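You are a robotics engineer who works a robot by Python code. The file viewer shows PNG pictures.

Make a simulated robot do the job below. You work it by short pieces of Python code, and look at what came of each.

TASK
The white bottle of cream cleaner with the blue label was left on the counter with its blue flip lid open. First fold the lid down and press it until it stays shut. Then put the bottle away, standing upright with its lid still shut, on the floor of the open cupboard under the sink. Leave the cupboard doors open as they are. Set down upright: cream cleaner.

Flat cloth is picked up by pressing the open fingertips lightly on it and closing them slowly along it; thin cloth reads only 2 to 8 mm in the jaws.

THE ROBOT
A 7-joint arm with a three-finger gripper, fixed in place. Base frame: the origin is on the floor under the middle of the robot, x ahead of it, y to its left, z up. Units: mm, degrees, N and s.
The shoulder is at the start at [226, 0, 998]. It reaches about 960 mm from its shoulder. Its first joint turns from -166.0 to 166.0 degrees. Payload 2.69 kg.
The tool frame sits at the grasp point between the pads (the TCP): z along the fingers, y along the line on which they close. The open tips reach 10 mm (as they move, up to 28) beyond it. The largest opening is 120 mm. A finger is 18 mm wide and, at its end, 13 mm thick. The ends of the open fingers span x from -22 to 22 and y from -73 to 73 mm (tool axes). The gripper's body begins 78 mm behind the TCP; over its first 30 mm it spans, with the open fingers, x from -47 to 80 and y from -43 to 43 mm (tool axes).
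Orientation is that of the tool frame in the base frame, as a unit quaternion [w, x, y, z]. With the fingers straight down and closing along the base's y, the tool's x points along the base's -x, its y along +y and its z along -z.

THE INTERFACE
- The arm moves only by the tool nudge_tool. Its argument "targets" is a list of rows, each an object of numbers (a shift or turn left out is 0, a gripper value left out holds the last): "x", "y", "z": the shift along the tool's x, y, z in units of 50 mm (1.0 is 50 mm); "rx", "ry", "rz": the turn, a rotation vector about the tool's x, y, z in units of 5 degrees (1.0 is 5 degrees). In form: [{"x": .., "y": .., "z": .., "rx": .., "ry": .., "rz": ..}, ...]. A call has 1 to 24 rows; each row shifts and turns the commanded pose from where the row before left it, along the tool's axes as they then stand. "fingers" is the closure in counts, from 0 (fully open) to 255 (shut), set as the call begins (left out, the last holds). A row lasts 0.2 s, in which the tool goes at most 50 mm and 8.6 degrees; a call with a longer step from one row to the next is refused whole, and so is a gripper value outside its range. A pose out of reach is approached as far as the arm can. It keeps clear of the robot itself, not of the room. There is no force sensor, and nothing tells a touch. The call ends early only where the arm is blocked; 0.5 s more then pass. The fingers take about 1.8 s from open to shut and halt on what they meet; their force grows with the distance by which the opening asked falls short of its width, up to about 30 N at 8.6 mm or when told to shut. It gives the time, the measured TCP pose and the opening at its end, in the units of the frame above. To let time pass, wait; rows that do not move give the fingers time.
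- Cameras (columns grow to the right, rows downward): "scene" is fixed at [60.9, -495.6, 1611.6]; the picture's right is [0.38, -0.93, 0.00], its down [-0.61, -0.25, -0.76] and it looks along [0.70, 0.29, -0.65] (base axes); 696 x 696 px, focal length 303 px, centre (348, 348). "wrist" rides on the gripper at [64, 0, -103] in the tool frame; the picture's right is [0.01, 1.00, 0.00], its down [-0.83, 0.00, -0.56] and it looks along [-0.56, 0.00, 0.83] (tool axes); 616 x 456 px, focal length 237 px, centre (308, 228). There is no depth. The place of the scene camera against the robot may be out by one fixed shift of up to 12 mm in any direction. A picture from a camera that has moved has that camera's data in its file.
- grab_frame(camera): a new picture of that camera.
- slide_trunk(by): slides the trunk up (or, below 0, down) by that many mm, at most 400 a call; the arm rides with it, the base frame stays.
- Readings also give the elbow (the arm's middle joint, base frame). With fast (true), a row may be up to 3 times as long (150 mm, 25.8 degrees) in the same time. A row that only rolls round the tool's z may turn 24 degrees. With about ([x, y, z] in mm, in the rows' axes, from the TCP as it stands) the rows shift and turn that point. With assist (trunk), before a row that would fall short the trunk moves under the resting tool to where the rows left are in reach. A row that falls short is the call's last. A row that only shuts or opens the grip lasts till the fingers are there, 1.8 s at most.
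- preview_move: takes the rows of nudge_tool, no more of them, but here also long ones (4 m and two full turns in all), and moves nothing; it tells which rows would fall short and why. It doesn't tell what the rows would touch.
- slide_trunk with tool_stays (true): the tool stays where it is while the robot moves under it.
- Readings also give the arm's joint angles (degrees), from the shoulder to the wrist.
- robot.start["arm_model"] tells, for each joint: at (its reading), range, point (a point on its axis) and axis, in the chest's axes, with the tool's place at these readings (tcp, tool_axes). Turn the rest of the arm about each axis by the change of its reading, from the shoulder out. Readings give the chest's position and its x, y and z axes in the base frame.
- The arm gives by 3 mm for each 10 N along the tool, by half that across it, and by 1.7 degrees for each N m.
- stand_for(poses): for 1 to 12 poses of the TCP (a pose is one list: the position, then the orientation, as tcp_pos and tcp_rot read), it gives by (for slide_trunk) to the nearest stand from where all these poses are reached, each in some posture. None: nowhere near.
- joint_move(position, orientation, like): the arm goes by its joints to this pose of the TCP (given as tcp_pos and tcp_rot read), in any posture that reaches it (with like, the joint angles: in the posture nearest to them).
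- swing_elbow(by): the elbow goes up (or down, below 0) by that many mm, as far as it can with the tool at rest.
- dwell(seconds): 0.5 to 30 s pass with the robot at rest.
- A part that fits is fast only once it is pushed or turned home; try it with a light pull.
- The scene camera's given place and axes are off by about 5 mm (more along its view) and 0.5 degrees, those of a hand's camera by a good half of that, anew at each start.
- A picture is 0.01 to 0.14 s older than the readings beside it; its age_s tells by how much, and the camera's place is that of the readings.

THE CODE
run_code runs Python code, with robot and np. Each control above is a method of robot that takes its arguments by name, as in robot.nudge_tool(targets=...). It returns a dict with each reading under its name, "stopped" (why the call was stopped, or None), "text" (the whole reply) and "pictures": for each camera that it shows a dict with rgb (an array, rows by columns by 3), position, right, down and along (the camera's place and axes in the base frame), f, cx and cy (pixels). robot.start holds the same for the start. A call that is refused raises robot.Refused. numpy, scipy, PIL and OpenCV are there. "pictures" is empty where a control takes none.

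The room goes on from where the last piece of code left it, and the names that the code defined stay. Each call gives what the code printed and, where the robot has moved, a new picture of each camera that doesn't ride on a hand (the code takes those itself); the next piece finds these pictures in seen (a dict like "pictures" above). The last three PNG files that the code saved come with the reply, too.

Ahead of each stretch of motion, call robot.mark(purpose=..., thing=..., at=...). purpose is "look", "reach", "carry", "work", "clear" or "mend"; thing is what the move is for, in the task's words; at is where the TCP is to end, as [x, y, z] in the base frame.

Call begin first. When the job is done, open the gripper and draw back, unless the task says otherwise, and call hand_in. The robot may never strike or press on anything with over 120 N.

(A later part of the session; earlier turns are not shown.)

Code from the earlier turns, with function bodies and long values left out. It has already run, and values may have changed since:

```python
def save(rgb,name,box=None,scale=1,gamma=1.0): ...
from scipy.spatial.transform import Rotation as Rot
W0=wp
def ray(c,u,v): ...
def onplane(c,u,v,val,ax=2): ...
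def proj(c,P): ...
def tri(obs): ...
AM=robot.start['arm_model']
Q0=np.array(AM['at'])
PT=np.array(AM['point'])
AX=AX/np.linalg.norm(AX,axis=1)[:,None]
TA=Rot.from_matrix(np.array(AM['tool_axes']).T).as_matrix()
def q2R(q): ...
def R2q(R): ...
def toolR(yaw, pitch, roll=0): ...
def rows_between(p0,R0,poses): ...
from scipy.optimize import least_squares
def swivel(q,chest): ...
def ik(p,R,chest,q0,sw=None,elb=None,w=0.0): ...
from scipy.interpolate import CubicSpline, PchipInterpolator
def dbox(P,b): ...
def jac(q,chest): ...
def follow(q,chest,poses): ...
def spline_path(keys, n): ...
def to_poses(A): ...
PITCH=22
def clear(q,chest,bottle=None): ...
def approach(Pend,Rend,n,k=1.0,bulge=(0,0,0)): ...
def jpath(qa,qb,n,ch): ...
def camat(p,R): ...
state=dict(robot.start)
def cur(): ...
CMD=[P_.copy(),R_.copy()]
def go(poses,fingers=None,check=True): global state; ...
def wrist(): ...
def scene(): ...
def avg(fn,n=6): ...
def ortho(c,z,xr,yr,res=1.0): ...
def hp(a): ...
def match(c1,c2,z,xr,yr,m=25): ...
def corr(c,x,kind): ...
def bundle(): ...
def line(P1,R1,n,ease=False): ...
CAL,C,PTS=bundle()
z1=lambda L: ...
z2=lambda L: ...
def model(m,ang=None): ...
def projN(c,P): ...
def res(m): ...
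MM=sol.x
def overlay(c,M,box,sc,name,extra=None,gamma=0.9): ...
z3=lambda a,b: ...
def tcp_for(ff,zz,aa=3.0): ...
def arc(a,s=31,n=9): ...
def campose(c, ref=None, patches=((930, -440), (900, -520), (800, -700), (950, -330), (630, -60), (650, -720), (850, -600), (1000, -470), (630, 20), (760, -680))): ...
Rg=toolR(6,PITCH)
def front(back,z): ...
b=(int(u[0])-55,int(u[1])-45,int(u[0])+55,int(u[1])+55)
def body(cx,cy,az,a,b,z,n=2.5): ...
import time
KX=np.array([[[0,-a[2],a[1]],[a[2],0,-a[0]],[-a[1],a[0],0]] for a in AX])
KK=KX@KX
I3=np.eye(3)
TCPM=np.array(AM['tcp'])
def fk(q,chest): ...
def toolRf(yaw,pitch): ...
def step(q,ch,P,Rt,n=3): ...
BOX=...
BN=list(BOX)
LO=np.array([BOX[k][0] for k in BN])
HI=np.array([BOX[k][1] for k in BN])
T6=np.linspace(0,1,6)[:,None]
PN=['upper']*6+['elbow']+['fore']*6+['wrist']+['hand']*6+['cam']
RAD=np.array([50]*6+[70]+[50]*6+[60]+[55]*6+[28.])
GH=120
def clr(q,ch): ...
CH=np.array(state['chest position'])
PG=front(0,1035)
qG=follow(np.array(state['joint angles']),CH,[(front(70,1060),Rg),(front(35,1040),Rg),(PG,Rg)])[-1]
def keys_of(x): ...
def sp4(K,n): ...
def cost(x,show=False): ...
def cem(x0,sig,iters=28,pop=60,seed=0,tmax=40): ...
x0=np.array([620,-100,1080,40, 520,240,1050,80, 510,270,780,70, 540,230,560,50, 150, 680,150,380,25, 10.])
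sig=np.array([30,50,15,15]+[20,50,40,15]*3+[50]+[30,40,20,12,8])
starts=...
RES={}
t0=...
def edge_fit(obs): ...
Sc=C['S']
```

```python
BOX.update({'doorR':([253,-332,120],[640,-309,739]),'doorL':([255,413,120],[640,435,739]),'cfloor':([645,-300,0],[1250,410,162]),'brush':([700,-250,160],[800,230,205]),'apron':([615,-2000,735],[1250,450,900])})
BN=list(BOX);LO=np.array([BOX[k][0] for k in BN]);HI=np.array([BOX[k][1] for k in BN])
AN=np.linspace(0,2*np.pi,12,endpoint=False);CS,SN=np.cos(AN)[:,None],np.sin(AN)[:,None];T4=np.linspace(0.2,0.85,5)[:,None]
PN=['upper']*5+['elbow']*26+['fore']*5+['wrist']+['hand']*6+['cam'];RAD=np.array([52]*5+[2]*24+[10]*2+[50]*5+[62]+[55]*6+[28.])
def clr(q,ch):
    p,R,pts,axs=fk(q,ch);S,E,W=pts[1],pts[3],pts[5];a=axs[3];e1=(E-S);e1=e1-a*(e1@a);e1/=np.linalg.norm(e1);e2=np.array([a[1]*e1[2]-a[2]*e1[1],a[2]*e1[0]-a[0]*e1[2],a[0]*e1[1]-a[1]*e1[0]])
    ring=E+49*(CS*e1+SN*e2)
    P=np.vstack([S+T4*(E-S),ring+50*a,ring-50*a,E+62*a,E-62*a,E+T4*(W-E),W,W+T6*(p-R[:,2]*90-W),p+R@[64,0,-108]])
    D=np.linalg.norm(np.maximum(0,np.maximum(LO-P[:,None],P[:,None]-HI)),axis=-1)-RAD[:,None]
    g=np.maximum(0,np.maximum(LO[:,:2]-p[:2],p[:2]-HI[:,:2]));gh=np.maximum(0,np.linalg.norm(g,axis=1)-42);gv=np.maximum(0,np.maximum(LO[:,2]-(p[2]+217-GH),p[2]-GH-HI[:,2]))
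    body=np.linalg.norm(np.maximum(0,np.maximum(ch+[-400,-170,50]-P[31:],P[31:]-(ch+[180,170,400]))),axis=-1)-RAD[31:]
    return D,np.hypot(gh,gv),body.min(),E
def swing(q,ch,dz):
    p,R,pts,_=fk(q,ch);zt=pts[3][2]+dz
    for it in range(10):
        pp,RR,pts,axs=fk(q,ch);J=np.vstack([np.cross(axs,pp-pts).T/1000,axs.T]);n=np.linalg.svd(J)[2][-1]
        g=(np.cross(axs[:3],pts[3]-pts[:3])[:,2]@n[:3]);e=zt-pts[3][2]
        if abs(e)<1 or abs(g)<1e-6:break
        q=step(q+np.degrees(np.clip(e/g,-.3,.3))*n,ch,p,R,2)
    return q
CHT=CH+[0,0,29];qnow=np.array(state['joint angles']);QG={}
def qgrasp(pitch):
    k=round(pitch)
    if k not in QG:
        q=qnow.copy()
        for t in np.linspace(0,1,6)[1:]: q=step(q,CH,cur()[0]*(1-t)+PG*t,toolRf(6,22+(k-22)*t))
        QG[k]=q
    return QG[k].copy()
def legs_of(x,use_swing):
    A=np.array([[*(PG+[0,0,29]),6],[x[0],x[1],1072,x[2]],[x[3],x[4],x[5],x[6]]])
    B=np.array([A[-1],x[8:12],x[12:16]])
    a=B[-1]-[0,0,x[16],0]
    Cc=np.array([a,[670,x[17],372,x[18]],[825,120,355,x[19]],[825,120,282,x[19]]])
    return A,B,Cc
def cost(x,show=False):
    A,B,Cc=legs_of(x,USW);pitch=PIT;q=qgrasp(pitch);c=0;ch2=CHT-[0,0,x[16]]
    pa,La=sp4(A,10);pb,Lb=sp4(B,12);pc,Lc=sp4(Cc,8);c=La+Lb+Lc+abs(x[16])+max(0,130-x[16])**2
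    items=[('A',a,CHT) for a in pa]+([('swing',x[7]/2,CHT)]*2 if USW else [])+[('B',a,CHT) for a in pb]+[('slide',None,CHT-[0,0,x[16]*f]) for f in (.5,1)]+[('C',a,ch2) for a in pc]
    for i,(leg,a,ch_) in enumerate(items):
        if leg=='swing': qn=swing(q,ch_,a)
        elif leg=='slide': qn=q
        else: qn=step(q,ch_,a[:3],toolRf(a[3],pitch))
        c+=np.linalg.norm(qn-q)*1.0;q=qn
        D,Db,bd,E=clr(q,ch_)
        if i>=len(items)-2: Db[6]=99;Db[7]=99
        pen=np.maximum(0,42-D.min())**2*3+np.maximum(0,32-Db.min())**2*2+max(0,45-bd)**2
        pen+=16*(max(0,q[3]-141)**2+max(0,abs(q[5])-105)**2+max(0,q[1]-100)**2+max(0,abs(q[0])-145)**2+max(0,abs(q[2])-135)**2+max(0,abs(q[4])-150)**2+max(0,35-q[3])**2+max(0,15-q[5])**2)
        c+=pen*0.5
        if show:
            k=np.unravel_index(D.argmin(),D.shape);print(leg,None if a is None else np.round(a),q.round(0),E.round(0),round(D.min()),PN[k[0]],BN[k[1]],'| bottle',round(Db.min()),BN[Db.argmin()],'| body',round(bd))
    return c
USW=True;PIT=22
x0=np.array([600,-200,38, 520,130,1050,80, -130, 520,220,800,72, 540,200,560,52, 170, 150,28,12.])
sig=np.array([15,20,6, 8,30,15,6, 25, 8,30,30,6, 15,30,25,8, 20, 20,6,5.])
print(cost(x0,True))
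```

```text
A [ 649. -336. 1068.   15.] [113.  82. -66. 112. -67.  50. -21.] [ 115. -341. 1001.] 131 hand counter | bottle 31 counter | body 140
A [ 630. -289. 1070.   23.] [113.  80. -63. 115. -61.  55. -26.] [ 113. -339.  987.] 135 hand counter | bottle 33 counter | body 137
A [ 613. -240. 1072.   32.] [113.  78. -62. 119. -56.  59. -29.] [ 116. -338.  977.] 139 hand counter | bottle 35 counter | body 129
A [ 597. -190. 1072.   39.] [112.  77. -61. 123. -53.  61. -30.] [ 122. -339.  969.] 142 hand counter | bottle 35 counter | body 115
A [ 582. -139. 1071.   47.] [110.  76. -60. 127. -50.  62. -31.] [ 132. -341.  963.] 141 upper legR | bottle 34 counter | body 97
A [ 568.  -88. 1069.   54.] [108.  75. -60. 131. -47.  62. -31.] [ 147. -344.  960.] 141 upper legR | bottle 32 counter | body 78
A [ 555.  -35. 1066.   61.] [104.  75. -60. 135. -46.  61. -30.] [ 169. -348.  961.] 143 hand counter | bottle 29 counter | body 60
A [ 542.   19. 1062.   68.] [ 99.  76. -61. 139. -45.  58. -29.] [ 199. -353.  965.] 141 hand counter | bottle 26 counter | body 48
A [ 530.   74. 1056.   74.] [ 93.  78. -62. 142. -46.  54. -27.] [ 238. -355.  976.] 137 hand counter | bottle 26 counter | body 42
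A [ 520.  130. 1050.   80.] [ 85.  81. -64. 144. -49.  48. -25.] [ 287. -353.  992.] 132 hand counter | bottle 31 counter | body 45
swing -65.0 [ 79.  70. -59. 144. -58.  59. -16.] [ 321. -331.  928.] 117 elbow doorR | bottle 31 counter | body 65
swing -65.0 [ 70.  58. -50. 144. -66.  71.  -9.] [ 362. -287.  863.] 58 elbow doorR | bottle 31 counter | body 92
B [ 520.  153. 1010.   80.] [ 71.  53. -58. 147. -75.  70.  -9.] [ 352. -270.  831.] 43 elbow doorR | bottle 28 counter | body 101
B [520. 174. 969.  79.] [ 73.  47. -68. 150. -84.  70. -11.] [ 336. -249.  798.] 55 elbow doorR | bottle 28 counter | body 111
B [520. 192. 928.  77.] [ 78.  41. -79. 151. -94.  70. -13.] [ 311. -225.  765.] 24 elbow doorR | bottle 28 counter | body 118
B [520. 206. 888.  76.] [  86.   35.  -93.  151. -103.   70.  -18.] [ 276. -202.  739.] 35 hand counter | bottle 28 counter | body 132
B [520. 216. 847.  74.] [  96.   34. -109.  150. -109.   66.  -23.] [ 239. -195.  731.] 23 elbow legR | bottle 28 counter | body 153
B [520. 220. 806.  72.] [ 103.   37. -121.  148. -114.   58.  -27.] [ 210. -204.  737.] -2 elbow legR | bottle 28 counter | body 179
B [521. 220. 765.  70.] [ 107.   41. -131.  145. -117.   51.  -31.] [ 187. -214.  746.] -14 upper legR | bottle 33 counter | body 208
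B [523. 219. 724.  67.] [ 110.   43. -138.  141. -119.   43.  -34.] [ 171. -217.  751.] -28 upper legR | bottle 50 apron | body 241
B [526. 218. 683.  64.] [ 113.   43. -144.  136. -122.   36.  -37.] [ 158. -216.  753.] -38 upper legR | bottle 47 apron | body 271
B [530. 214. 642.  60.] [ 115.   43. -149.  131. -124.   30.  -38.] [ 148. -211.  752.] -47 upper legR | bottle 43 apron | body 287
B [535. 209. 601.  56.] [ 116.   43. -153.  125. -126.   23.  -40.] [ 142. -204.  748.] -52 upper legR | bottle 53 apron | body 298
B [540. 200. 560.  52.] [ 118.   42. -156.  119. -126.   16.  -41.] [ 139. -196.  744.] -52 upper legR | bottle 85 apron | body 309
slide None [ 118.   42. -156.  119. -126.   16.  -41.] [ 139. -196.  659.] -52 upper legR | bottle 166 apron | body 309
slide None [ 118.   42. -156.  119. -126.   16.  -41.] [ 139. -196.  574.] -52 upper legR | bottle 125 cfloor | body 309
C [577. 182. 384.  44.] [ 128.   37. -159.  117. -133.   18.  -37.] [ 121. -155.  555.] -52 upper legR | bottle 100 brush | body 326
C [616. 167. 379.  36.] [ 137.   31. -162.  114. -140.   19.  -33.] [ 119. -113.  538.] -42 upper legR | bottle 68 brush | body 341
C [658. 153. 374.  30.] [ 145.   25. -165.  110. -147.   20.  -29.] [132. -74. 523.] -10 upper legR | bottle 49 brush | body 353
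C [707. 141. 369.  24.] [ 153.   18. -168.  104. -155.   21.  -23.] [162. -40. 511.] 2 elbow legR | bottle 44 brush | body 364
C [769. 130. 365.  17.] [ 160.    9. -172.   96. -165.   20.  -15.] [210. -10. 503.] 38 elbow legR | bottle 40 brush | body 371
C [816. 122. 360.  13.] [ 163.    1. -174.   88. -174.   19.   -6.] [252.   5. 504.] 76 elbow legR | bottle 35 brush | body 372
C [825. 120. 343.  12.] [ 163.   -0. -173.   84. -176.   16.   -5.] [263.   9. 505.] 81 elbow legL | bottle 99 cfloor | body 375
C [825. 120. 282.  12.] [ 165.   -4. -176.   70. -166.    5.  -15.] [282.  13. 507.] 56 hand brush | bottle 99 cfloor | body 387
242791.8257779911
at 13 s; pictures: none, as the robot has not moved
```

```python
def legs_of(x):
    A=np.array([[*(PG+[0,0,29]),6],[x[0],x[1],1074,x[2]],[x[3],x[4],x[5],x[6]]])
    a=A[-1]-[0,0,x[8],0]
    Cc=np.array([a,x[9:13],[670,x[13],372,x[14]],[825,120,355,x[15]],[825,120,282,x[15]]])
    return A,Cc
def resid(x,show=False):
    A,Cc=legs_of(x);pitch=PIT;q=qgrasp(pitch);ch2=CHT-[0,0,x[8]]
    pa,La=sp4(A,12);pc,Lc=sp4(Cc,14);r=[max(0,x[8]-SMAX)*2];tot=La+Lc+abs(x[8])
    items=[('A',a,CHT) for a in pa]+([('swing',x[7]/4,CHT)]*4 if USW else [])+[('slide',None,CHT-[0,0,x[8]*f]) for f in (.1,.25,.5,1)]+[('C',a,ch2) for a in pc]
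    for i,(leg,a,ch_) in enumerate(items):
        if leg=='swing': qn=swing(q,ch_,a)
        elif leg=='slide': qn=q
        else: qn=step(q,ch_,a[:3],toolRf(a[3],pitch))
        tot+=np.linalg.norm(qn-q)*1.0;q=qn
        D,Db,bd,E=clr(q,ch_)
        if i>=len(items)-3: Db[6]=99;Db[7]=99
        r+=[max(0,48-D.min())*1.2,max(0,32-Db.min())*1.2,max(0,45-bd)*.7]
        r+=list(3*np.maximum(0,[q[3]-141,abs(q[5])-106,q[1]-100,abs(q[0])-145,abs(q[2])-135,abs(q[4])-150,35-q[3],15-q[5]]))
        if show:
            k=np.unravel_index(D.argmin(),D.shape);print(leg,None if a is None else np.round(a),q.round(0),E.round(0),round(D.min()),PN[k[0]],BN[k[1]],'| bottle',round(Db.min()),BN[Db.argmin()],'| body',round(bd))
    return np.array(r+[np.sqrt(tot)])
def swing(q,ch,dz):
    p,R,pts,_=fk(q,ch);zt=pts[3][2]+dz
    for it in range(5):
        pp,RR,pts,axs=fk(q,ch);J=np.vstack([np.cross(axs,pp-pts).T/1000,axs.T]);n=np.linalg.svd(J)[2][-1]
        g=(np.cross(axs[:3],pts[3]-pts[:3])[:,2]@n[:3]);e=zt-pts[3][2]
        q=step(q+np.degrees(np.clip(e/g,-.3,.3))*n,ch,p,R,2)
    return q
USW=True;PIT=22;SMAX=400
x0=np.array([610,-150,42, 525,220,1030,88, -200, 400, 550,200,470,62, 150,32,15.])
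SC=np.array([15,20,6, 8,30,15,6, 25, 20, 15,30,25,8, 20,6,5.])
def opt(x0,n=30):
    s=least_squares(lambda y:resid(x0+y*SC),np.zeros(len(x0)),max_nfev=n,method='trf',diff_step=None);return x0+s.x*SC,2*s.cost
t0=time.time();xs,cst=opt(x0,40);print(xs.round(0),cst,time.time()-t0);_=resid(xs,True)
```

```text
[ 592. -139.   42.  498.   69. 1054.   83. -164.  400.  614.   99.  490.
   75.  106.   70.   62.] 1851.5744430903103 26.918135166168213
A [ 657. -341. 1068.   11.] [113.  84. -67. 113. -71.  47. -16.] [ 114. -342. 1012.] 130 hand counter | bottle 31 counter | body 137
A [ 645. -300. 1070.   17.] [114.  83. -66. 116. -67.  49. -18.] [ 110. -340. 1004.] 134 hand counter | bottle 33 counter | body 131
A [ 633. -259. 1072.   23.] [114.  81. -64. 120. -64.  51. -20.] [ 110. -339.  996.] 137 hand counter | bottle 35 counter | body 123
A [ 621. -220. 1073.   29.] [114.  80. -63. 123. -60.  54. -22.] [ 112. -339.  988.] 140 hand counter | bottle 36 counter | body 112
A [ 607. -181. 1074.   35.] [113.  79. -62. 126. -57.  56. -23.] [ 117. -339.  981.] 142 hand counter | bottle 37 counter | body 99
A [ 594. -143. 1074.   41.] [111.  78. -61. 129. -54.  58. -25.] [ 125. -341.  975.] 145 hand counter | bottle 37 counter | body 87
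A [ 579. -106. 1073.   48.] [110.  77. -60. 131. -51.  59. -26.] [ 135. -343.  969.] 145 upper legR | bottle 36 counter | body 76
A [ 564.  -69. 1072.   54.] [107.  76. -59. 134. -48.  61. -28.] [ 149. -345.  963.] 143 upper legR | bottle 35 counter | body 66
A [ 549.  -34. 1069.   61.] [105.  75. -59. 136. -46.  62. -29.] [ 167. -347.  958.] 142 upper legR | bottle 32 counter | body 57
A [ 532.    1. 1065.   68.] [101.  74. -59. 138. -43.  62. -31.] [ 188. -349.  954.] 142 upper legR | bottle 32 counter | body 51
A [ 515.   36. 1060.   76.] [ 97.  74. -60. 140. -42.  63. -32.] [ 213. -351.  951.] 145 upper legR | bottle 40 counter | body 49
A [ 498.   69. 1054.   83.] [ 92.  74. -60. 141. -40.  63. -34.] [ 242. -350.  950.] 144 elbow doorR | bottle 53 counter | body 50
swing -41.0 [ 88.  66. -56. 141. -46.  69. -27.] [ 269. -335.  909.] 98 elbow doorR | bottle 53 counter | body 60
swing -41.0 [ 81.  59. -49. 141. -51.  76. -20.] [ 301. -311.  868.] 58 elbow doorR | bottle 53 counter | body 70
swing -41.0 [ 71.  51. -39. 141. -57.  85. -13.] [ 344. -271.  827.] 46 elbow doorR | bottle 53 counter | body 83
swing -41.0 [ 45.  41. -14. 141. -63. 103.  -3.] [ 417. -179.  786.] 66 elbow doorR | bottle 53 counter | body 104
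slide None [ 45.  41. -14. 141. -63. 103.  -3.] [ 417. -179.  746.] 59 elbow doorR | bottle 50 counter | body 104
slide None [ 45.  41. -14. 141. -63. 103.  -3.] [ 417. -179.  686.] 59 elbow doorR | bottle 50 counter | body 104
slide None [ 45.  41. -14. 141. -63. 103.  -3.] [ 417. -179.  586.] 47 hand counter | bottle 50 counter | body 104
slide None [ 45.  41. -14. 141. -63. 103.  -3.] [ 417. -179.  386.] 59 elbow doorR | bottle 75 apron | body 104
C [524.  77. 623.  81.] [ 44.  36. -17. 141. -71. 105.  -9.] [ 403. -156.  361.] 64 wrist apron | bottle 51 apron | body 123
C [548.  84. 592.  80.] [ 43.  30. -19. 139. -78. 106. -15.] [ 387. -133.  340.] 57 wrist apron | bottle 53 apron | body 142
C [571.  90. 559.  78.] [ 42.  25. -21. 138. -84. 106. -21.] [ 369. -111.  322.] 63 wrist apron | bottle 79 apron | body 162
C [593.  95. 526.  77.] [ 42.  20. -23. 135. -91. 106. -28.] [351. -92. 308.] 78 upper legR | bottle 112 apron | body 185
C [613.  99. 492.  75.] [ 41.  16. -24. 133. -96. 105. -34.] [334. -74. 298.] 78 upper legR | bottle 146 apron | body 210
C [630. 101. 450.  74.] [  41.   12.  -25.  129. -101.  103.  -42.] [314. -56. 288.] 78 upper legR | bottle 128 brush | body 239
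C [645. 103. 406.  72.] [  41.    7.  -26.  125. -106.  101.  -49.] [295. -38. 281.] 78 upper legR | bottle 82 brush | body 266
C [664. 105. 376.  71.] [  41.    6.  -26.  121. -108.   98.  -54.] [289. -32. 280.] 78 upper legR | bottle 51 brush | body 288
C [695. 108. 368.  69.] [  39.    9.  -27.  116. -110.   93.  -54.] [303. -41. 284.] 79 upper legR | bottle 43 brush | body 300
C [746. 113. 364.  66.] [  36.   15.  -28.  109. -111.   86.  -54.] [334. -57. 294.] 80 upper legR | bottle 39 brush | body 313
C [796. 117. 362.  63.] [  33.   21.  -29.  101. -111.   80.  -53.] [366. -69. 308.] 83 upper legR | bottle 37 brush | body 320
C [824. 120. 357.  62.] [  31.   24.  -29.   96. -111.   76.  -54.] [383. -73. 317.] 85 upper legR | bottle 99 cfloor | body 321
C [825. 120. 333.  62.] [  31.   22.  -29.   93. -111.   75.  -57.] [377. -70. 313.] 85 upper legR | bottle 99 cfloor | body 326
C [825. 120. 282.  62.] [  31.   20.  -29.   88. -110.   72.  -64.] [366. -63. 307.] 56 hand brush | bottle 99 cfloor | body 338
at 13 s; pictures: none, as the robot has not moved
```

```python
uc=b[0]+(240+903)/20;vc=b[1]+30
ct=corr(camat(np.zeros(3),np.eye(3)),CAL,'W');pc_,Rc_=cur()
zc=(Rc_.T@(np.array([MM[0],MM[1],1130])-pc_))[2];capt=onplane(ct,uc,vc,zc,2);dy=capt[1]+0.75;print('cap in tool frame',capt,dy,state['trunk travel left (down, up)'])
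off=Rg[:,1]*dy
ps=[(front(bk,z)+off*min(1,(i+1)/4),Rg) for i,(bk,z) in enumerate([(75,1093),(76,1086),(76,1079),(75,1071),(72,1063),(65,1054),(52,1046),(34,1040),(15,1036),(0,1035)])]
r=go(ps,55)
W8=avg(wrist,3);save(W8['rgb'],'a.png',None,2,1.1)
```

```text
cap in tool frame [58.08  0.42 56.36] 1.1674597896587628 [-575.0, 38.0]
t 15.1 stopped None tcp [ 670.7 -383.3 1036.4] err [2.69 0.82 1.4 ] rot err [-0.02 -0.21  0.2 ] grip 93.3 
 q [111.0, 85.8, -66.6, 107.1, -73.9, 46.4, -13.0] elbow [127.7, -347.1, 979.9] chest [125.9, 0.5, 991.1]
at 15 s; pictures: scene, a.png
```

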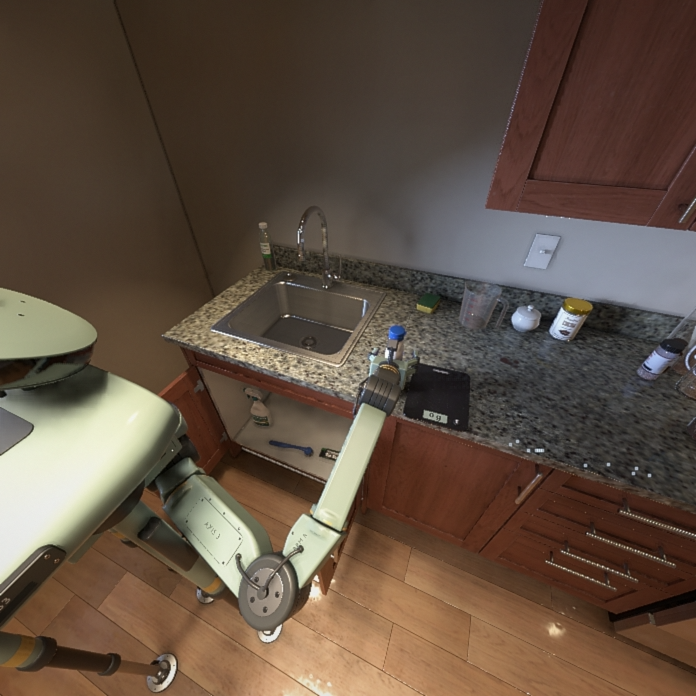

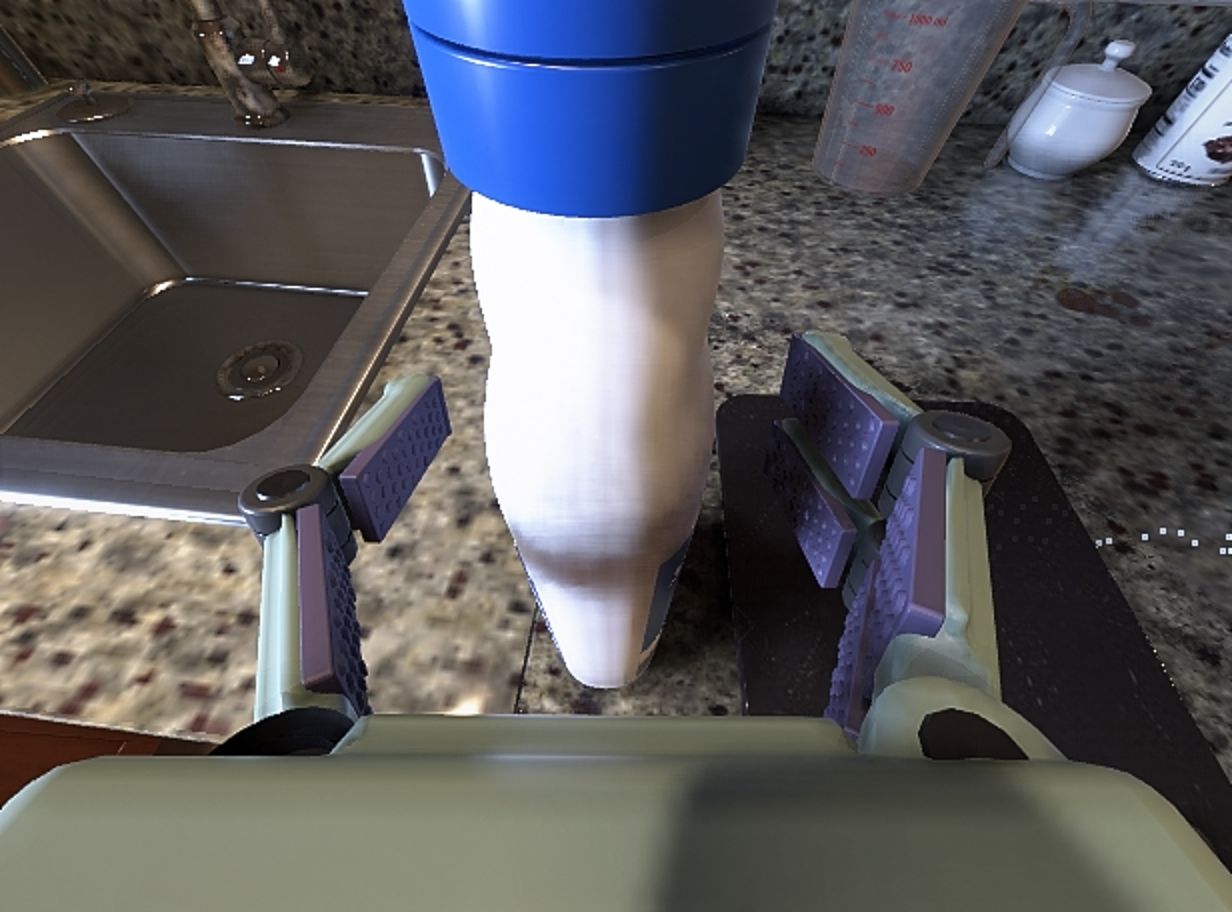

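```python
Pg=CMD[0]-Rg[:,1]*1.6
r=go([(Pg,Rg)]*7,178)
W9=avg(wrist,3);save(W9['rgb'],'a.png',None,2,1.1)
PGR,RGR=cur();print(state['trunk travel left (down, up)'])
```

```text
t 16.6 stopped None tcp [ 668.9 -381.9 1036.2] err [1.06 0.63 1.2 ] rot err [ 0.04 -0.21  0.1 ] grip 44.6 
 q [111.4, 85.8, -66.7, 107.7, -74.2, 46.2, -12.6] elbow [123.5, -348.0, 979.0] chest [125.9, 0.5, 991.1]
[-568.0, 45.0]
at 17 s; pictures: scene, a.png
```

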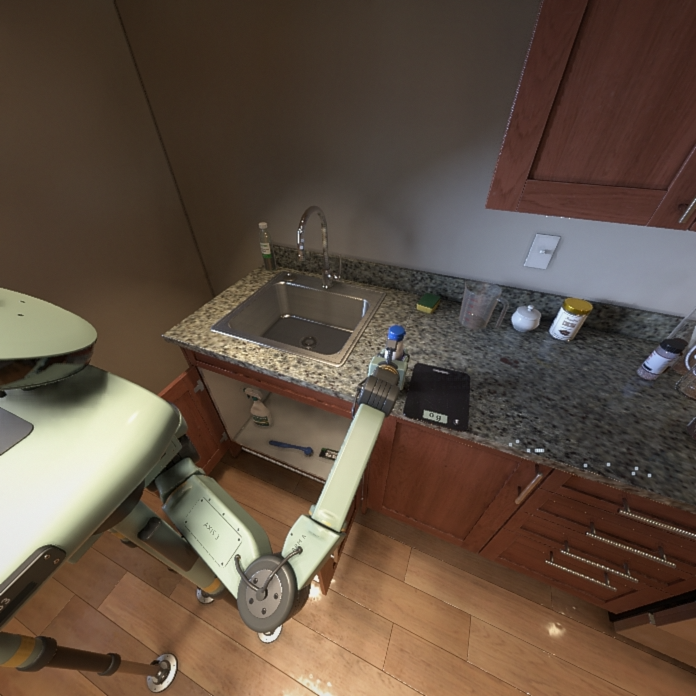

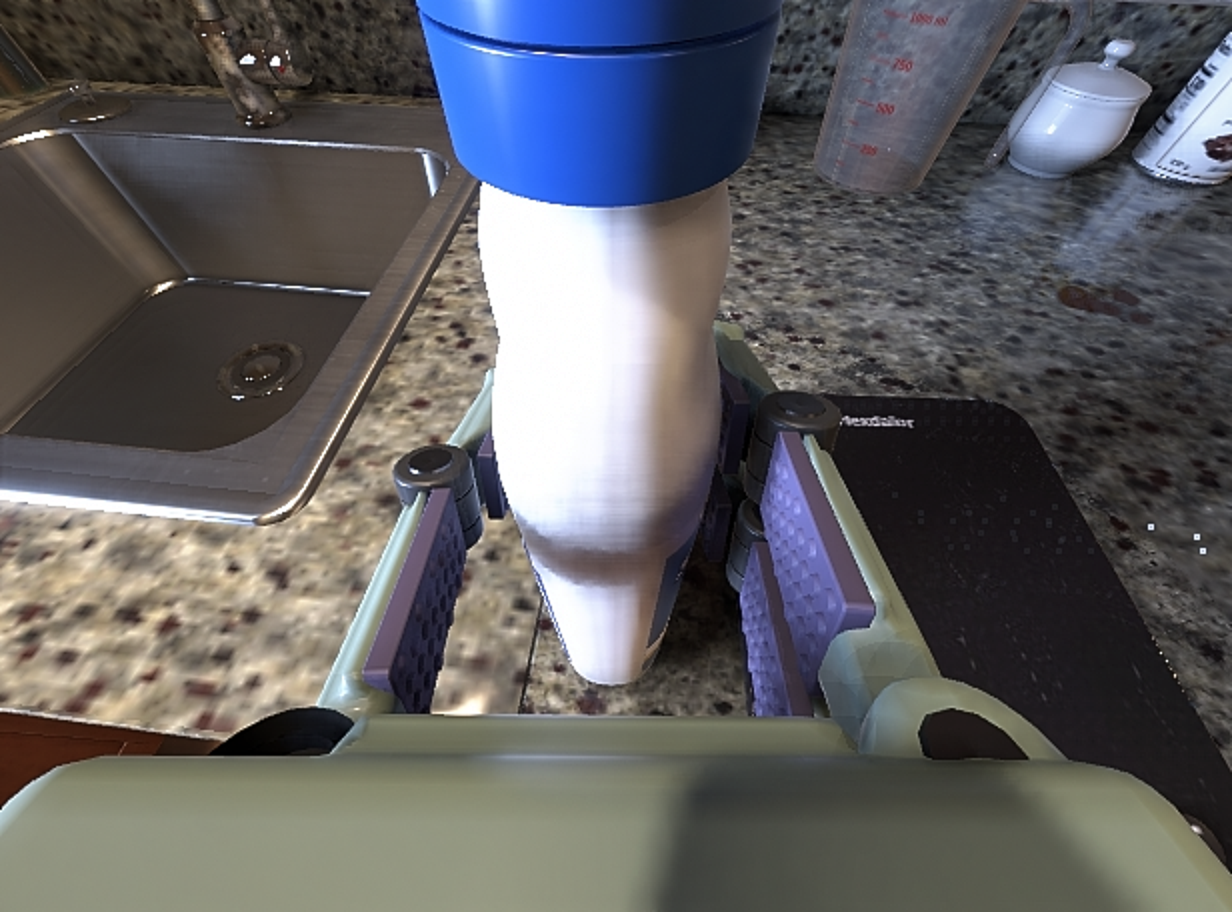

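```python
robot.mark(purpose='carry',thing='cream cleaner',at=[825,120,282])
def show(r):
    global state
    state=r;print('t',r['time'],r['stopped'],'tcp',r['tcp_pos'],'grip',r['grip_width'],'q',r['joint angles'],'elbow',r['elbow'],'chest',r['chest position'],r['trunk travel left (down, up)'])
r=robot.slide_trunk(by=44);show(r)
CMD[0]=CMD[0]+[0,0,44];print(cur()[0]-CMD[0])
W10=avg(wrist,3);save(W10['rgb'],'a.png',None,2,1.1)
```

```text
t 17.7 None tcp [669.5, -380.4, 1079.2] grip 44.6 q [111.3, 86.3, -66.7, 107.4, -73.5, 46.3, -12.7] elbow [126.3, -347.4, 1019.9] chest [127.1, -0.2, 1031.4] [-612.0, 1.0]
[1.66 2.13 0.2 ]
at 18 s; pictures: scene, a.png
```

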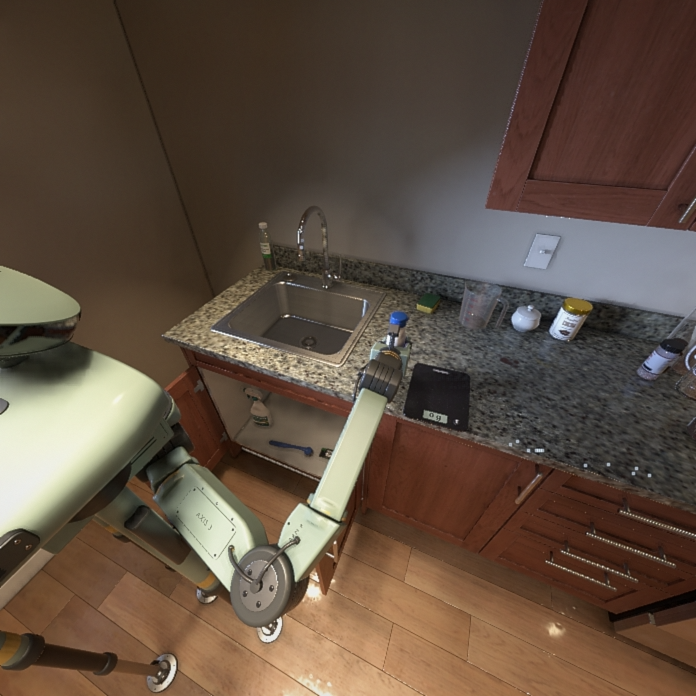

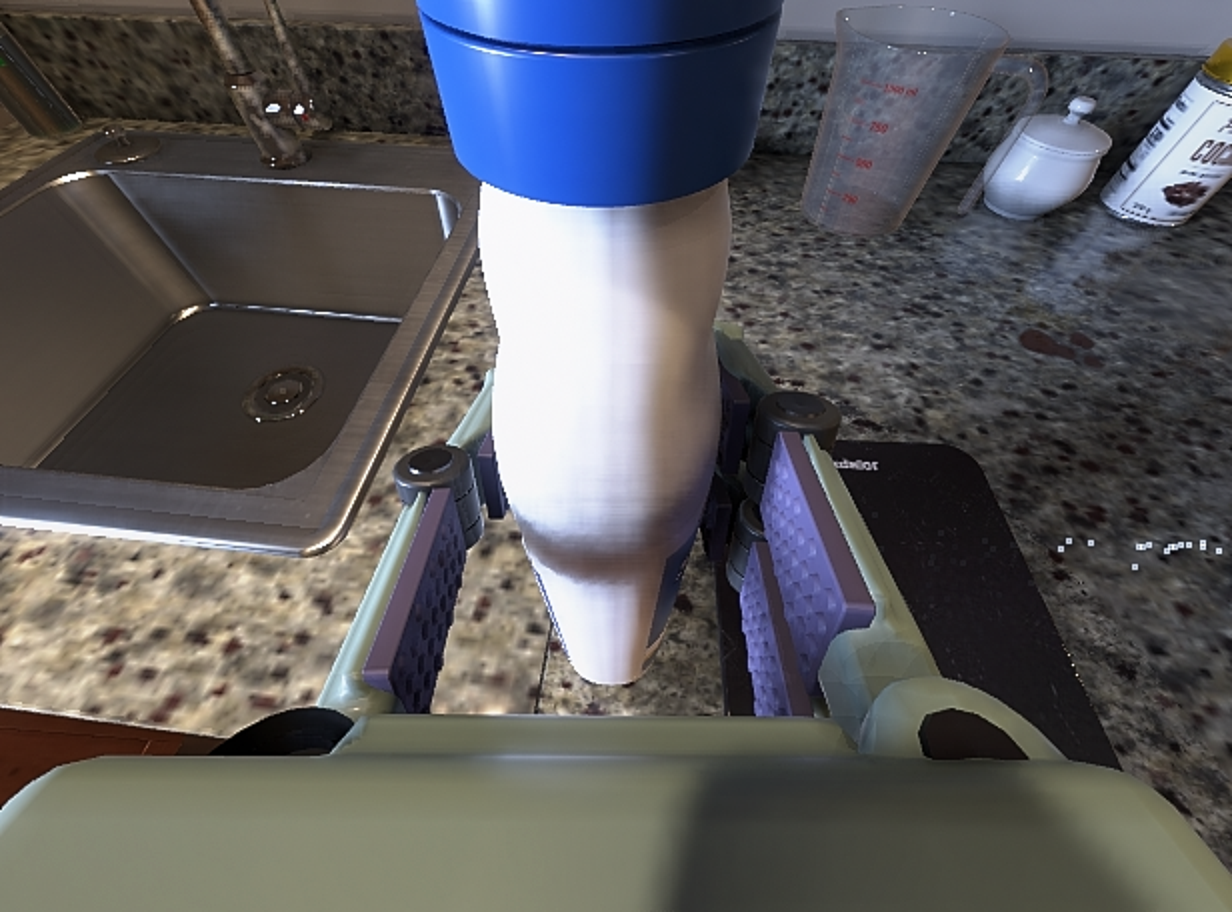

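```python
CHT=np.array(state['chest position']);qcur=np.array(state['joint angles'])
def qgrasp(p): return qcur.copy()
def legs_of(x):
    A=np.array([[*CMD[0],6],[x[0],x[1],1078,x[2]],[x[3],x[4],x[5],x[6]]])
    a=A[-1]-[0,0,x[8],0]
    Cc=np.array([a,x[9:13],[670,x[13],372,x[14]],[825,120,355,x[15]],[825,120,282,x[15]]])
    return A,Cc
xp=np.array([595,-135,42, 505,95,1050,83, -175, 400, 590,110,480,68, 115,58,50.])
_=resid(xp,True)
A,Cc=legs_of(xp);pa,La=sp4(A,14)
psA=[(a[:3],toolRf(a[3],22)) for a in pa]
rows=rows_between(CMD[0],CMD[1],psA);print([round(50*np.linalg.norm([r['x'],r['y'],r['z']])) for r in rows])
print(robot.preview_move(targets=rows)['text'])
```

```text
A [ 657. -340. 1079.   12.] [113.  85. -65. 112. -70.  49. -15.] [ 118. -345. 1012.] 141 hand counter | bottle 42 counter | body 136
A [ 645. -298. 1079.   18.] [113.  83. -64. 116. -67.  51. -17.] [ 115. -343. 1003.] 142 hand counter | bottle 42 counter | body 131
A [ 633. -256. 1079.   24.] [113.  81. -62. 120. -63.  53. -19.] [ 115. -342.  994.] 143 hand counter | bottle 42 counter | body 122
A [ 621. -215. 1079.   30.] [113.  80. -61. 123. -60.  55. -21.] [ 118. -342.  986.] 145 hand counter | bottle 42 counter | body 111
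A [ 608. -174. 1078.   36.] [112.  79. -60. 126. -57.  57. -22.] [ 124. -343.  979.] 146 hand counter | bottle 41 counter | body 97
A [ 595. -134. 1078.   42.] [110.  78. -59. 129. -54.  58. -24.] [ 134. -345.  973.] 148 upper legR | bottle 41 counter | body 84
A [ 581.  -95. 1077.   49.] [108.  77. -59. 132. -51.  59. -25.] [ 146. -347.  968.] 145 upper legR | bottle 40 counter | body 72
A [ 567.  -56. 1073.   55.] [105.  76. -58. 134. -49.  60. -26.] [ 162. -349.  963.] 144 upper legR | bottle 36 counter | body 61
A [ 552.  -17. 1069.   62.] [102.  76. -58. 137. -47.  60. -27.] [ 182. -352.  959.] 144 upper legR | bottle 32 counter | body 52
A [ 537.   21. 1063.   69.] [ 98.  75. -59. 139. -45.  60. -28.] [ 205. -353.  957.] 143 hand counter | bottle 29 counter | body 48
A [ 521.   58. 1057.   76.] [ 94.  75. -60. 141. -44.  59. -29.] [ 234. -354.  955.] 140 hand counter | bottle 33 counter | body 46
A [ 505.   95. 1050.   83.] [ 89.  75. -61. 142. -44.  58. -30.] [ 267. -352.  956.] 137 hand counter | bottle 45 counter | body 48
swing -44.0 [ 84.  68. -57. 142. -50.  65. -23.] [ 294. -335.  912.] 101 elbow doorR | bottle 45 counter | body 61
swing -44.0 [ 77.  59. -50. 142. -56.  73. -17.] [ 326. -308.  868.] 58 elbow doorR | bottle 45 counter | body 77
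swing -44.0 [ 66.  51. -40. 142. -61.  83. -10.] [ 366. -262.  824.] 54 elbow doorR | bottle 45 counter | body 92
swing -44.0 [ 38.  41. -12. 142. -69. 104.  -1.] [ 436. -156.  781.] 88 elbow doorR | bottle 45 counter | body 109
slide None [ 38.  41. -12. 142. -69. 104.  -1.] [ 436. -156.  741.] 82 fore counter | bottle 43 counter | body 109
slide None [ 38.  41. -12. 142. -69. 104.  -1.] [ 436. -156.  681.] 61 hand counter | bottle 43 counter | body 109
slide None [ 38.  41. -12. 142. -69. 104.  -1.] [ 436. -156.  581.] 40 hand counter | bottle 43 counter | body 109
slide None [ 38.  41. -12. 142. -69. 104.  -1.] [ 436. -156.  381.] 75 wrist apron | bottle 68 apron | body 109
C [520.  99. 614.  80.] [ 39.  33. -14. 144. -75. 105.  -6.] [ 408. -133.  348.] 76 wrist apron | bottle 59 apron | body 112
C [536. 102. 578.  77.] [ 39.  25. -16. 145. -83. 107. -12.] [ 378. -108.  321.] 80 upper legR | bottle 70 apron | body 118
C [554. 105. 543.  74.] [ 39.  18. -18. 145. -90. 107. -19.] [348. -83. 301.] 79 upper legR | bottle 96 apron | body 130
C [572. 108. 510.  71.] [ 38.  12. -19. 144. -98. 106. -26.] [320. -58. 287.] 78 upper legR | bottle 128 apron | body 148
C [592. 110. 476.  68.] [  38.    7.  -20.  141. -105.  104.  -33.] [295. -37. 278.] 78 upper legR | bottle 162 apron | body 172
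C [613. 112. 438.  65.] [  37.    2.  -21.  138. -111.  100.  -40.] [271. -17. 273.] 74 elbow legR | bottle 122 brush | body 201
C [635. 113. 401.  62.] [  37.   -2.  -22.  134. -116.   96.  -46.] [253.  -3. 271.] 74 elbow legR | bottle 80 brush | body 233
C [661. 115. 376.  59.] [  36.   -2.  -23.  130. -119.   91.  -49.] [251.  -0. 270.] 74 elbow legR | bottle 51 brush | body 262
C [696. 116. 368.  56.] [  35.    1.  -24.  125. -121.   85.  -48.] [268. -11. 272.] 76 elbow legR | bottle 43 brush | body 281
C [748. 118. 365.  54.] [  33.    8.  -26.  118. -123.   79.  -46.] [302. -30. 279.] 80 upper legR | bottle 40 brush | body 300
C [797. 119. 362.  51.] [  30.   14.  -27.  110. -123.   73.  -44.] [336. -45. 289.] 82 upper legR | bottle 37 brush | body 314
C [824. 120. 357.  50.] [  29.   17.  -27.  105. -123.   70.  -44.] [354. -51. 297.] 84 upper legR | bottle 99 cfloor | body 321
C [825. 120. 333.  50.] [  29.   16.  -27.  102. -123.   68.  -47.] [346. -47. 293.] 83 upper legR | bottle 99 cfloor | body 328
C [825. 120. 282.  50.] [  29.   13.  -27.   97. -121.   64.  -54.] [333. -40. 288.] 56 hand brush | bottle 99 cfloor | body 339
[38, 38, 37, 37, 37, 36, 36, 36, 36, 36, 35, 35, 35, 35]
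every row is in reach
at 18 s; pictures: scene
```

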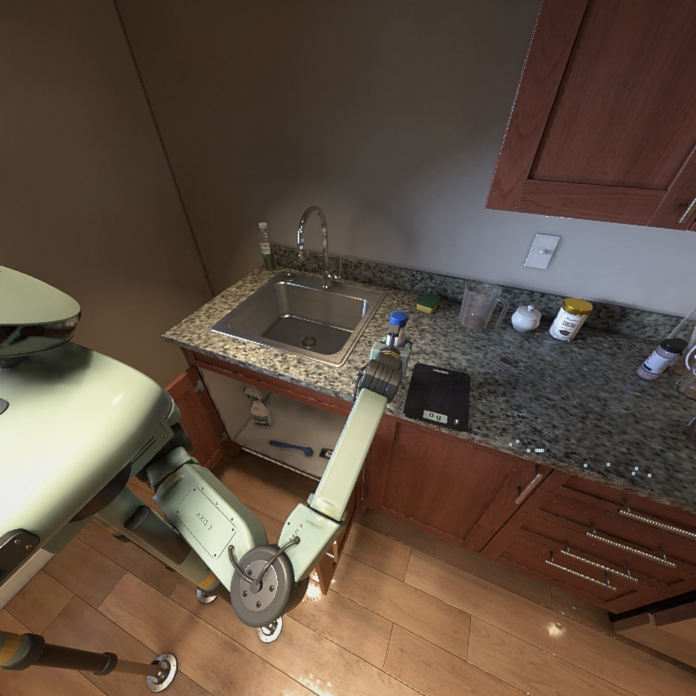

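```python
def sp4e(K,n,e0=0.35,e1=0.35):
    d=np.linalg.norm(np.diff(K,axis=0)*[1,1,1,4],axis=1)+1e-3;s=np.r_[0,np.cumsum(d)]
    w=np.ones(n);w[0]=e0;w[1]=(1+e0)/2+.1;w[-1]=e1;w[-2]=(1+e1)/2+.1;t=np.cumsum(w)/w.sum()
    return PchipInterpolator(s,K)(t*s[-1])
pa=sp4e(A,15);psA=[(a[:3],toolRf(a[3],22)) for a in pa]
r=go(psA)
W11=avg(wrist,3);save(W11['rgb'],'a.png',None,2,0.9)
q=np.array(state['joint angles']);ch=np.array(state['chest position'])
for i in range(10):
    q=swing(q,ch,-19);D,Db,bd,E=clr(q,ch);k=np.unravel_index(D.argmin(),D.shape);print(-19*(i+1),q.round(0),E.round(0),round(D.min()),PN[k[0]],BN[k[1]],'door',round(D[:,2].min()))
```

```text
t 21.2 stopped None tcp [ 505.7   97.2 1050.7] err [0.7 2.2 0.7] rot err [-0.01 -0.03 -0.06] grip 44.6 
 q [88.1, 74.4, -61.7, 142.5, -44.9, 58.7, -29.8] elbow [270.3, -350.4, 953.8] chest [125.8, -0.2, 1036.9]
-19 [ 86.  71. -60. 143. -48.  61. -27.] [ 279. -344.  937.] 128 elbow doorR door 128
-38 [ 84.  68. -58. 143. -50.  64. -24.] [ 291. -336.  918.] 108 elbow doorR door 108
-57 [ 82.  64. -55. 143. -53.  68. -21.] [ 303. -325.  899.] 88 elbow doorR door 88
-76 [ 79.  61. -53. 143. -55.  71. -18.] [ 317. -313.  880.] 69 elbow doorR door 69
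-95 [ 75.  57. -49. 143. -58.  75. -16.] [ 332. -298.  861.] 53 elbow doorR door 53
-114 [ 71.  53. -45. 143. -60.  79. -13.] [ 349. -279.  842.] 46 elbow doorR door 46
-133 [ 65.  49. -39. 143. -62.  85. -10.] [ 368. -255.  823.] 61 elbow doorR door 61
-152 [ 57.  45. -31. 143. -65.  91.  -7.] [ 391. -222.  804.] 46 elbow doorR door 46
-171 [ 42.  40. -16. 143. -68. 102.  -2.] [ 426. -166.  785.] 79 elbow doorR door 79
-190 [ 31.  39.  -5. 143. -70. 108.   0.] [ 446. -128.  780.] 82 fore counter door 117
at 21 s; pictures: scene, a.png
```

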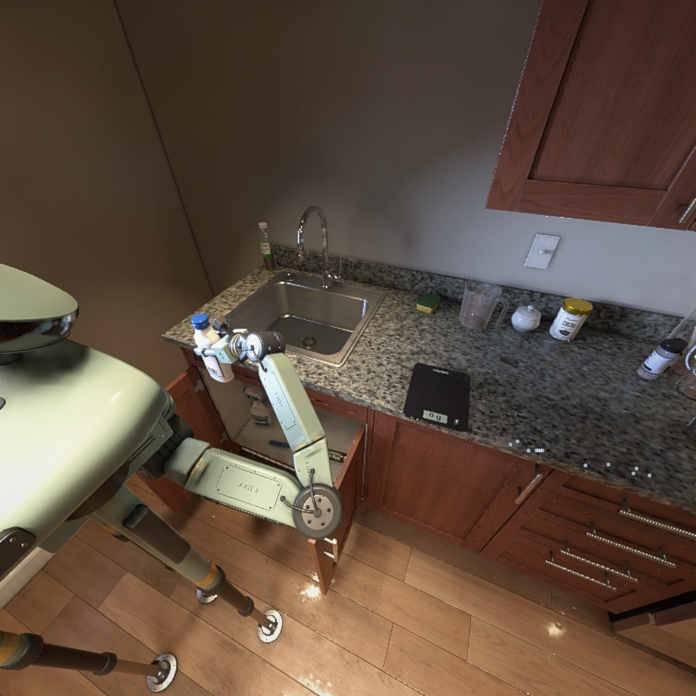

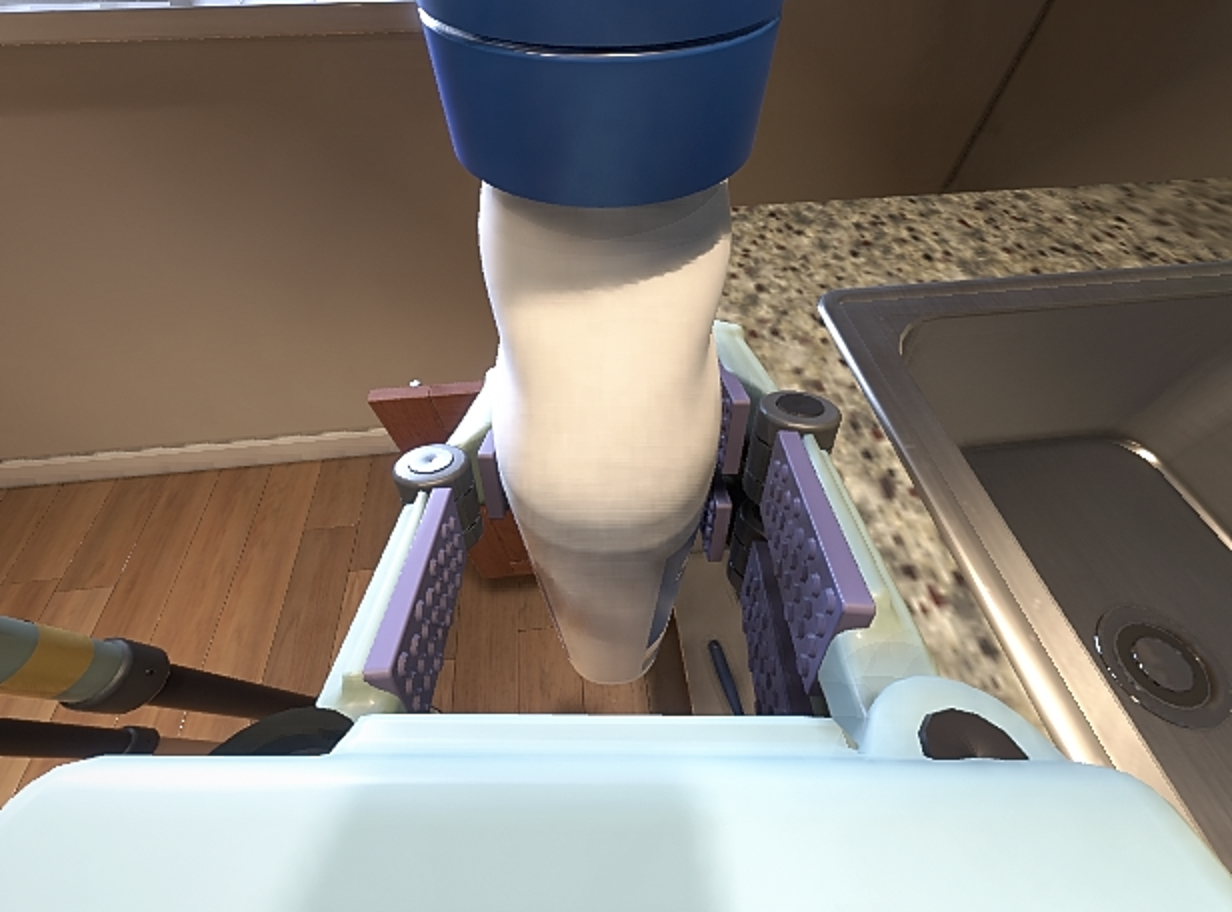

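```python
S11=corr(avg(scene,4),CAL,'S')
q=np.array(state['joint angles']);ch=np.array(state['chest position'])
p,R,pts,axs=fk(q,ch);E=pts[3];a=axs[3];e1=np.cross(a,[0,0,1]);e1/=np.linalg.norm(e1);e2=np.cross(a,e1)
an=np.linspace(0,2*np.pi,36)[:,None];ring=E+49*(np.cos(an)*e1+np.sin(an)*e2)
door=[[x,-309,739] for x in np.linspace(253,640,30)]+[[253,-309,z] for z in np.linspace(150,739,20)]
cnt=[[590,y,917] for y in np.linspace(-500,450,50)]
overlay(S11,None,(170,295,400,600),4,'a.png',np.vstack([ring+50*a,ring-50*a,door,cnt,pts[5],p]),0.8)
```

```text
at 21 s; pictures: a.png
```

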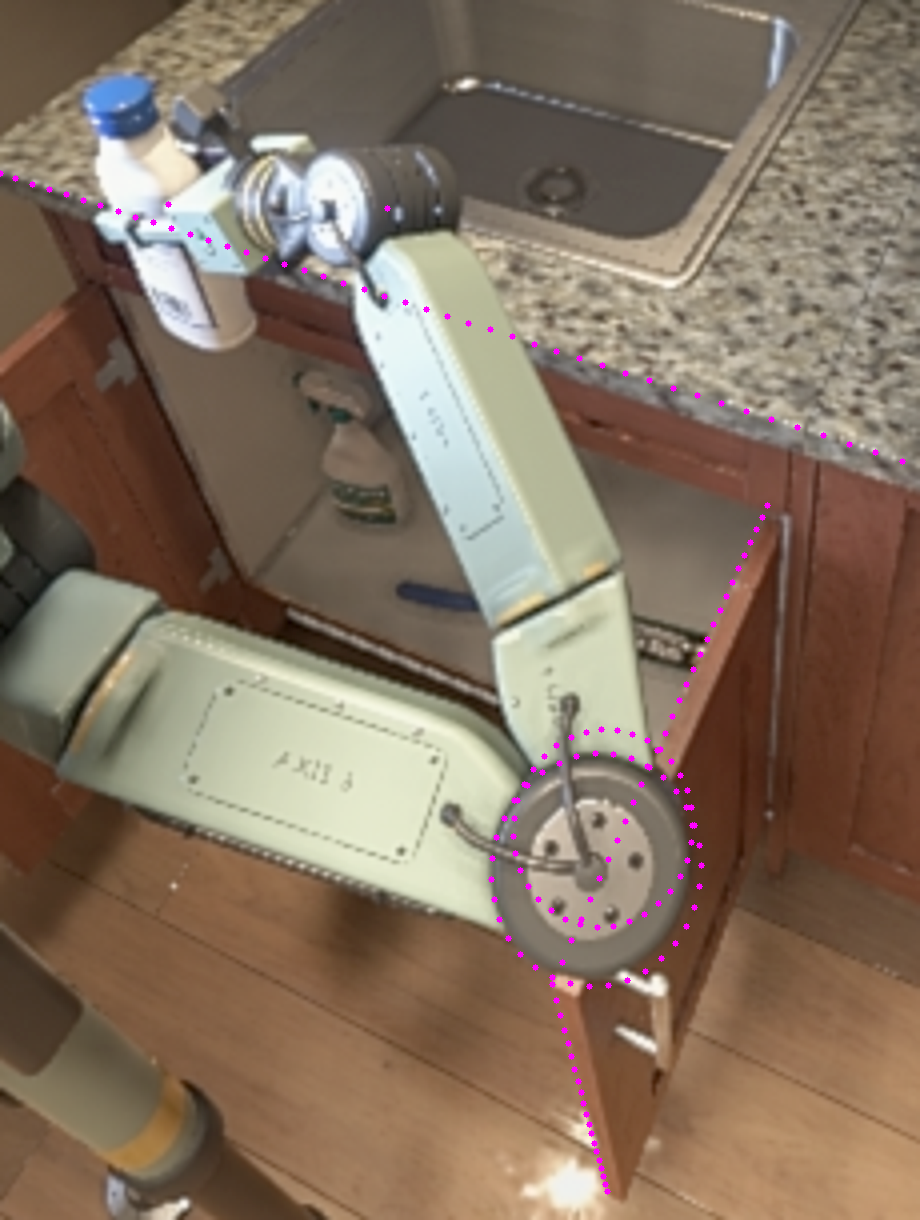

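```python
r=robot.swing_elbow(by=-170);show(r);print(r['text'].split('\n')[0:2],cur()[0]-CMD[0])
q=np.array(state['joint angles']);ch=np.array(state['chest position'])
for dz in (0,50,100,150,200,300,400):
    D,Db,bd,E=clr(q,ch-[0,0,dz]);k=np.unravel_index(D.argmin(),D.shape);print(dz,E.round(0),round(D.min()),PN[k[0]],BN[k[1]],'door',round(D[:,2].min()),'bottle',round(Db.min()))
```

```text
t 23.1 None tcp [506.2, 96.7, 1050.5] grip 44.6 q [47.3, 41.9, -21.6, 142.4, -67.4, 98.1, -3.6] elbow [412.8, -183.4, 791.3] chest [125.5, 0.5, 1034.7] [-612.0, 1.0]
['time: 23.1', 'tcp_pos: [506.2, 96.7, 1050.5]'] [1.2 1.7 0.5]
0 [ 415. -185.  789.] 62 elbow doorR door 62 bottle 45
50 [ 415. -185.  739.] 53 elbow doorR door 53 bottle 43
100 [ 415. -185.  689.] 53 elbow doorR door 53 bottle 43
150 [ 415. -185.  639.] 42 hand counter door 53 bottle 43
200 [ 415. -185.  589.] 40 hand counter door 53 bottle 43
300 [ 415. -185.  489.] 53 elbow doorR door 53 bottle 54
400 [ 415. -185.  389.] 53 elbow doorR door 53 bottle 68
at 23 s; pictures: scene
```

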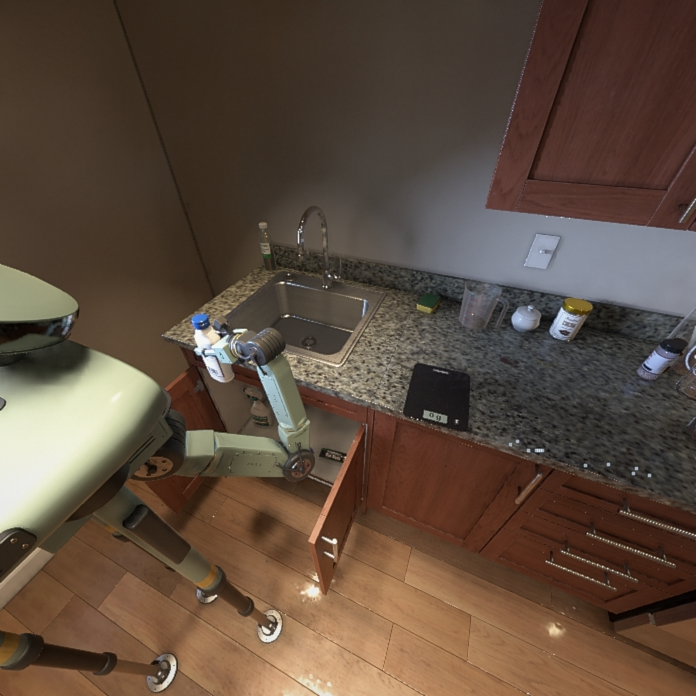

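```python
r=robot.slide_trunk(by=-400);show(r)
CMD[0]=CMD[0]+[0,0,-400];print(cur()[0]-CMD[0],np.degrees(Rot.from_matrix(cur()[1]@CMD[1].T).as_rotvec()))
W12=avg(wrist,3);save(W12['rgb'],'a.png',None,2,0.8)
```

```text
t 28.7 None tcp [505.5, 96.2, 651.9] grip 44.6 q [46.8, 42.0, -21.0, 142.3, -67.3, 98.4, -3.4] elbow [419.6, -185.6, 389.6] chest [127.0, -0.3, 635.4] [-212.0, 401.0]
[0.5 1.2 1.9] [-0.05  0.06  0.1 ]
at 29 s; pictures: scene, a.png
```

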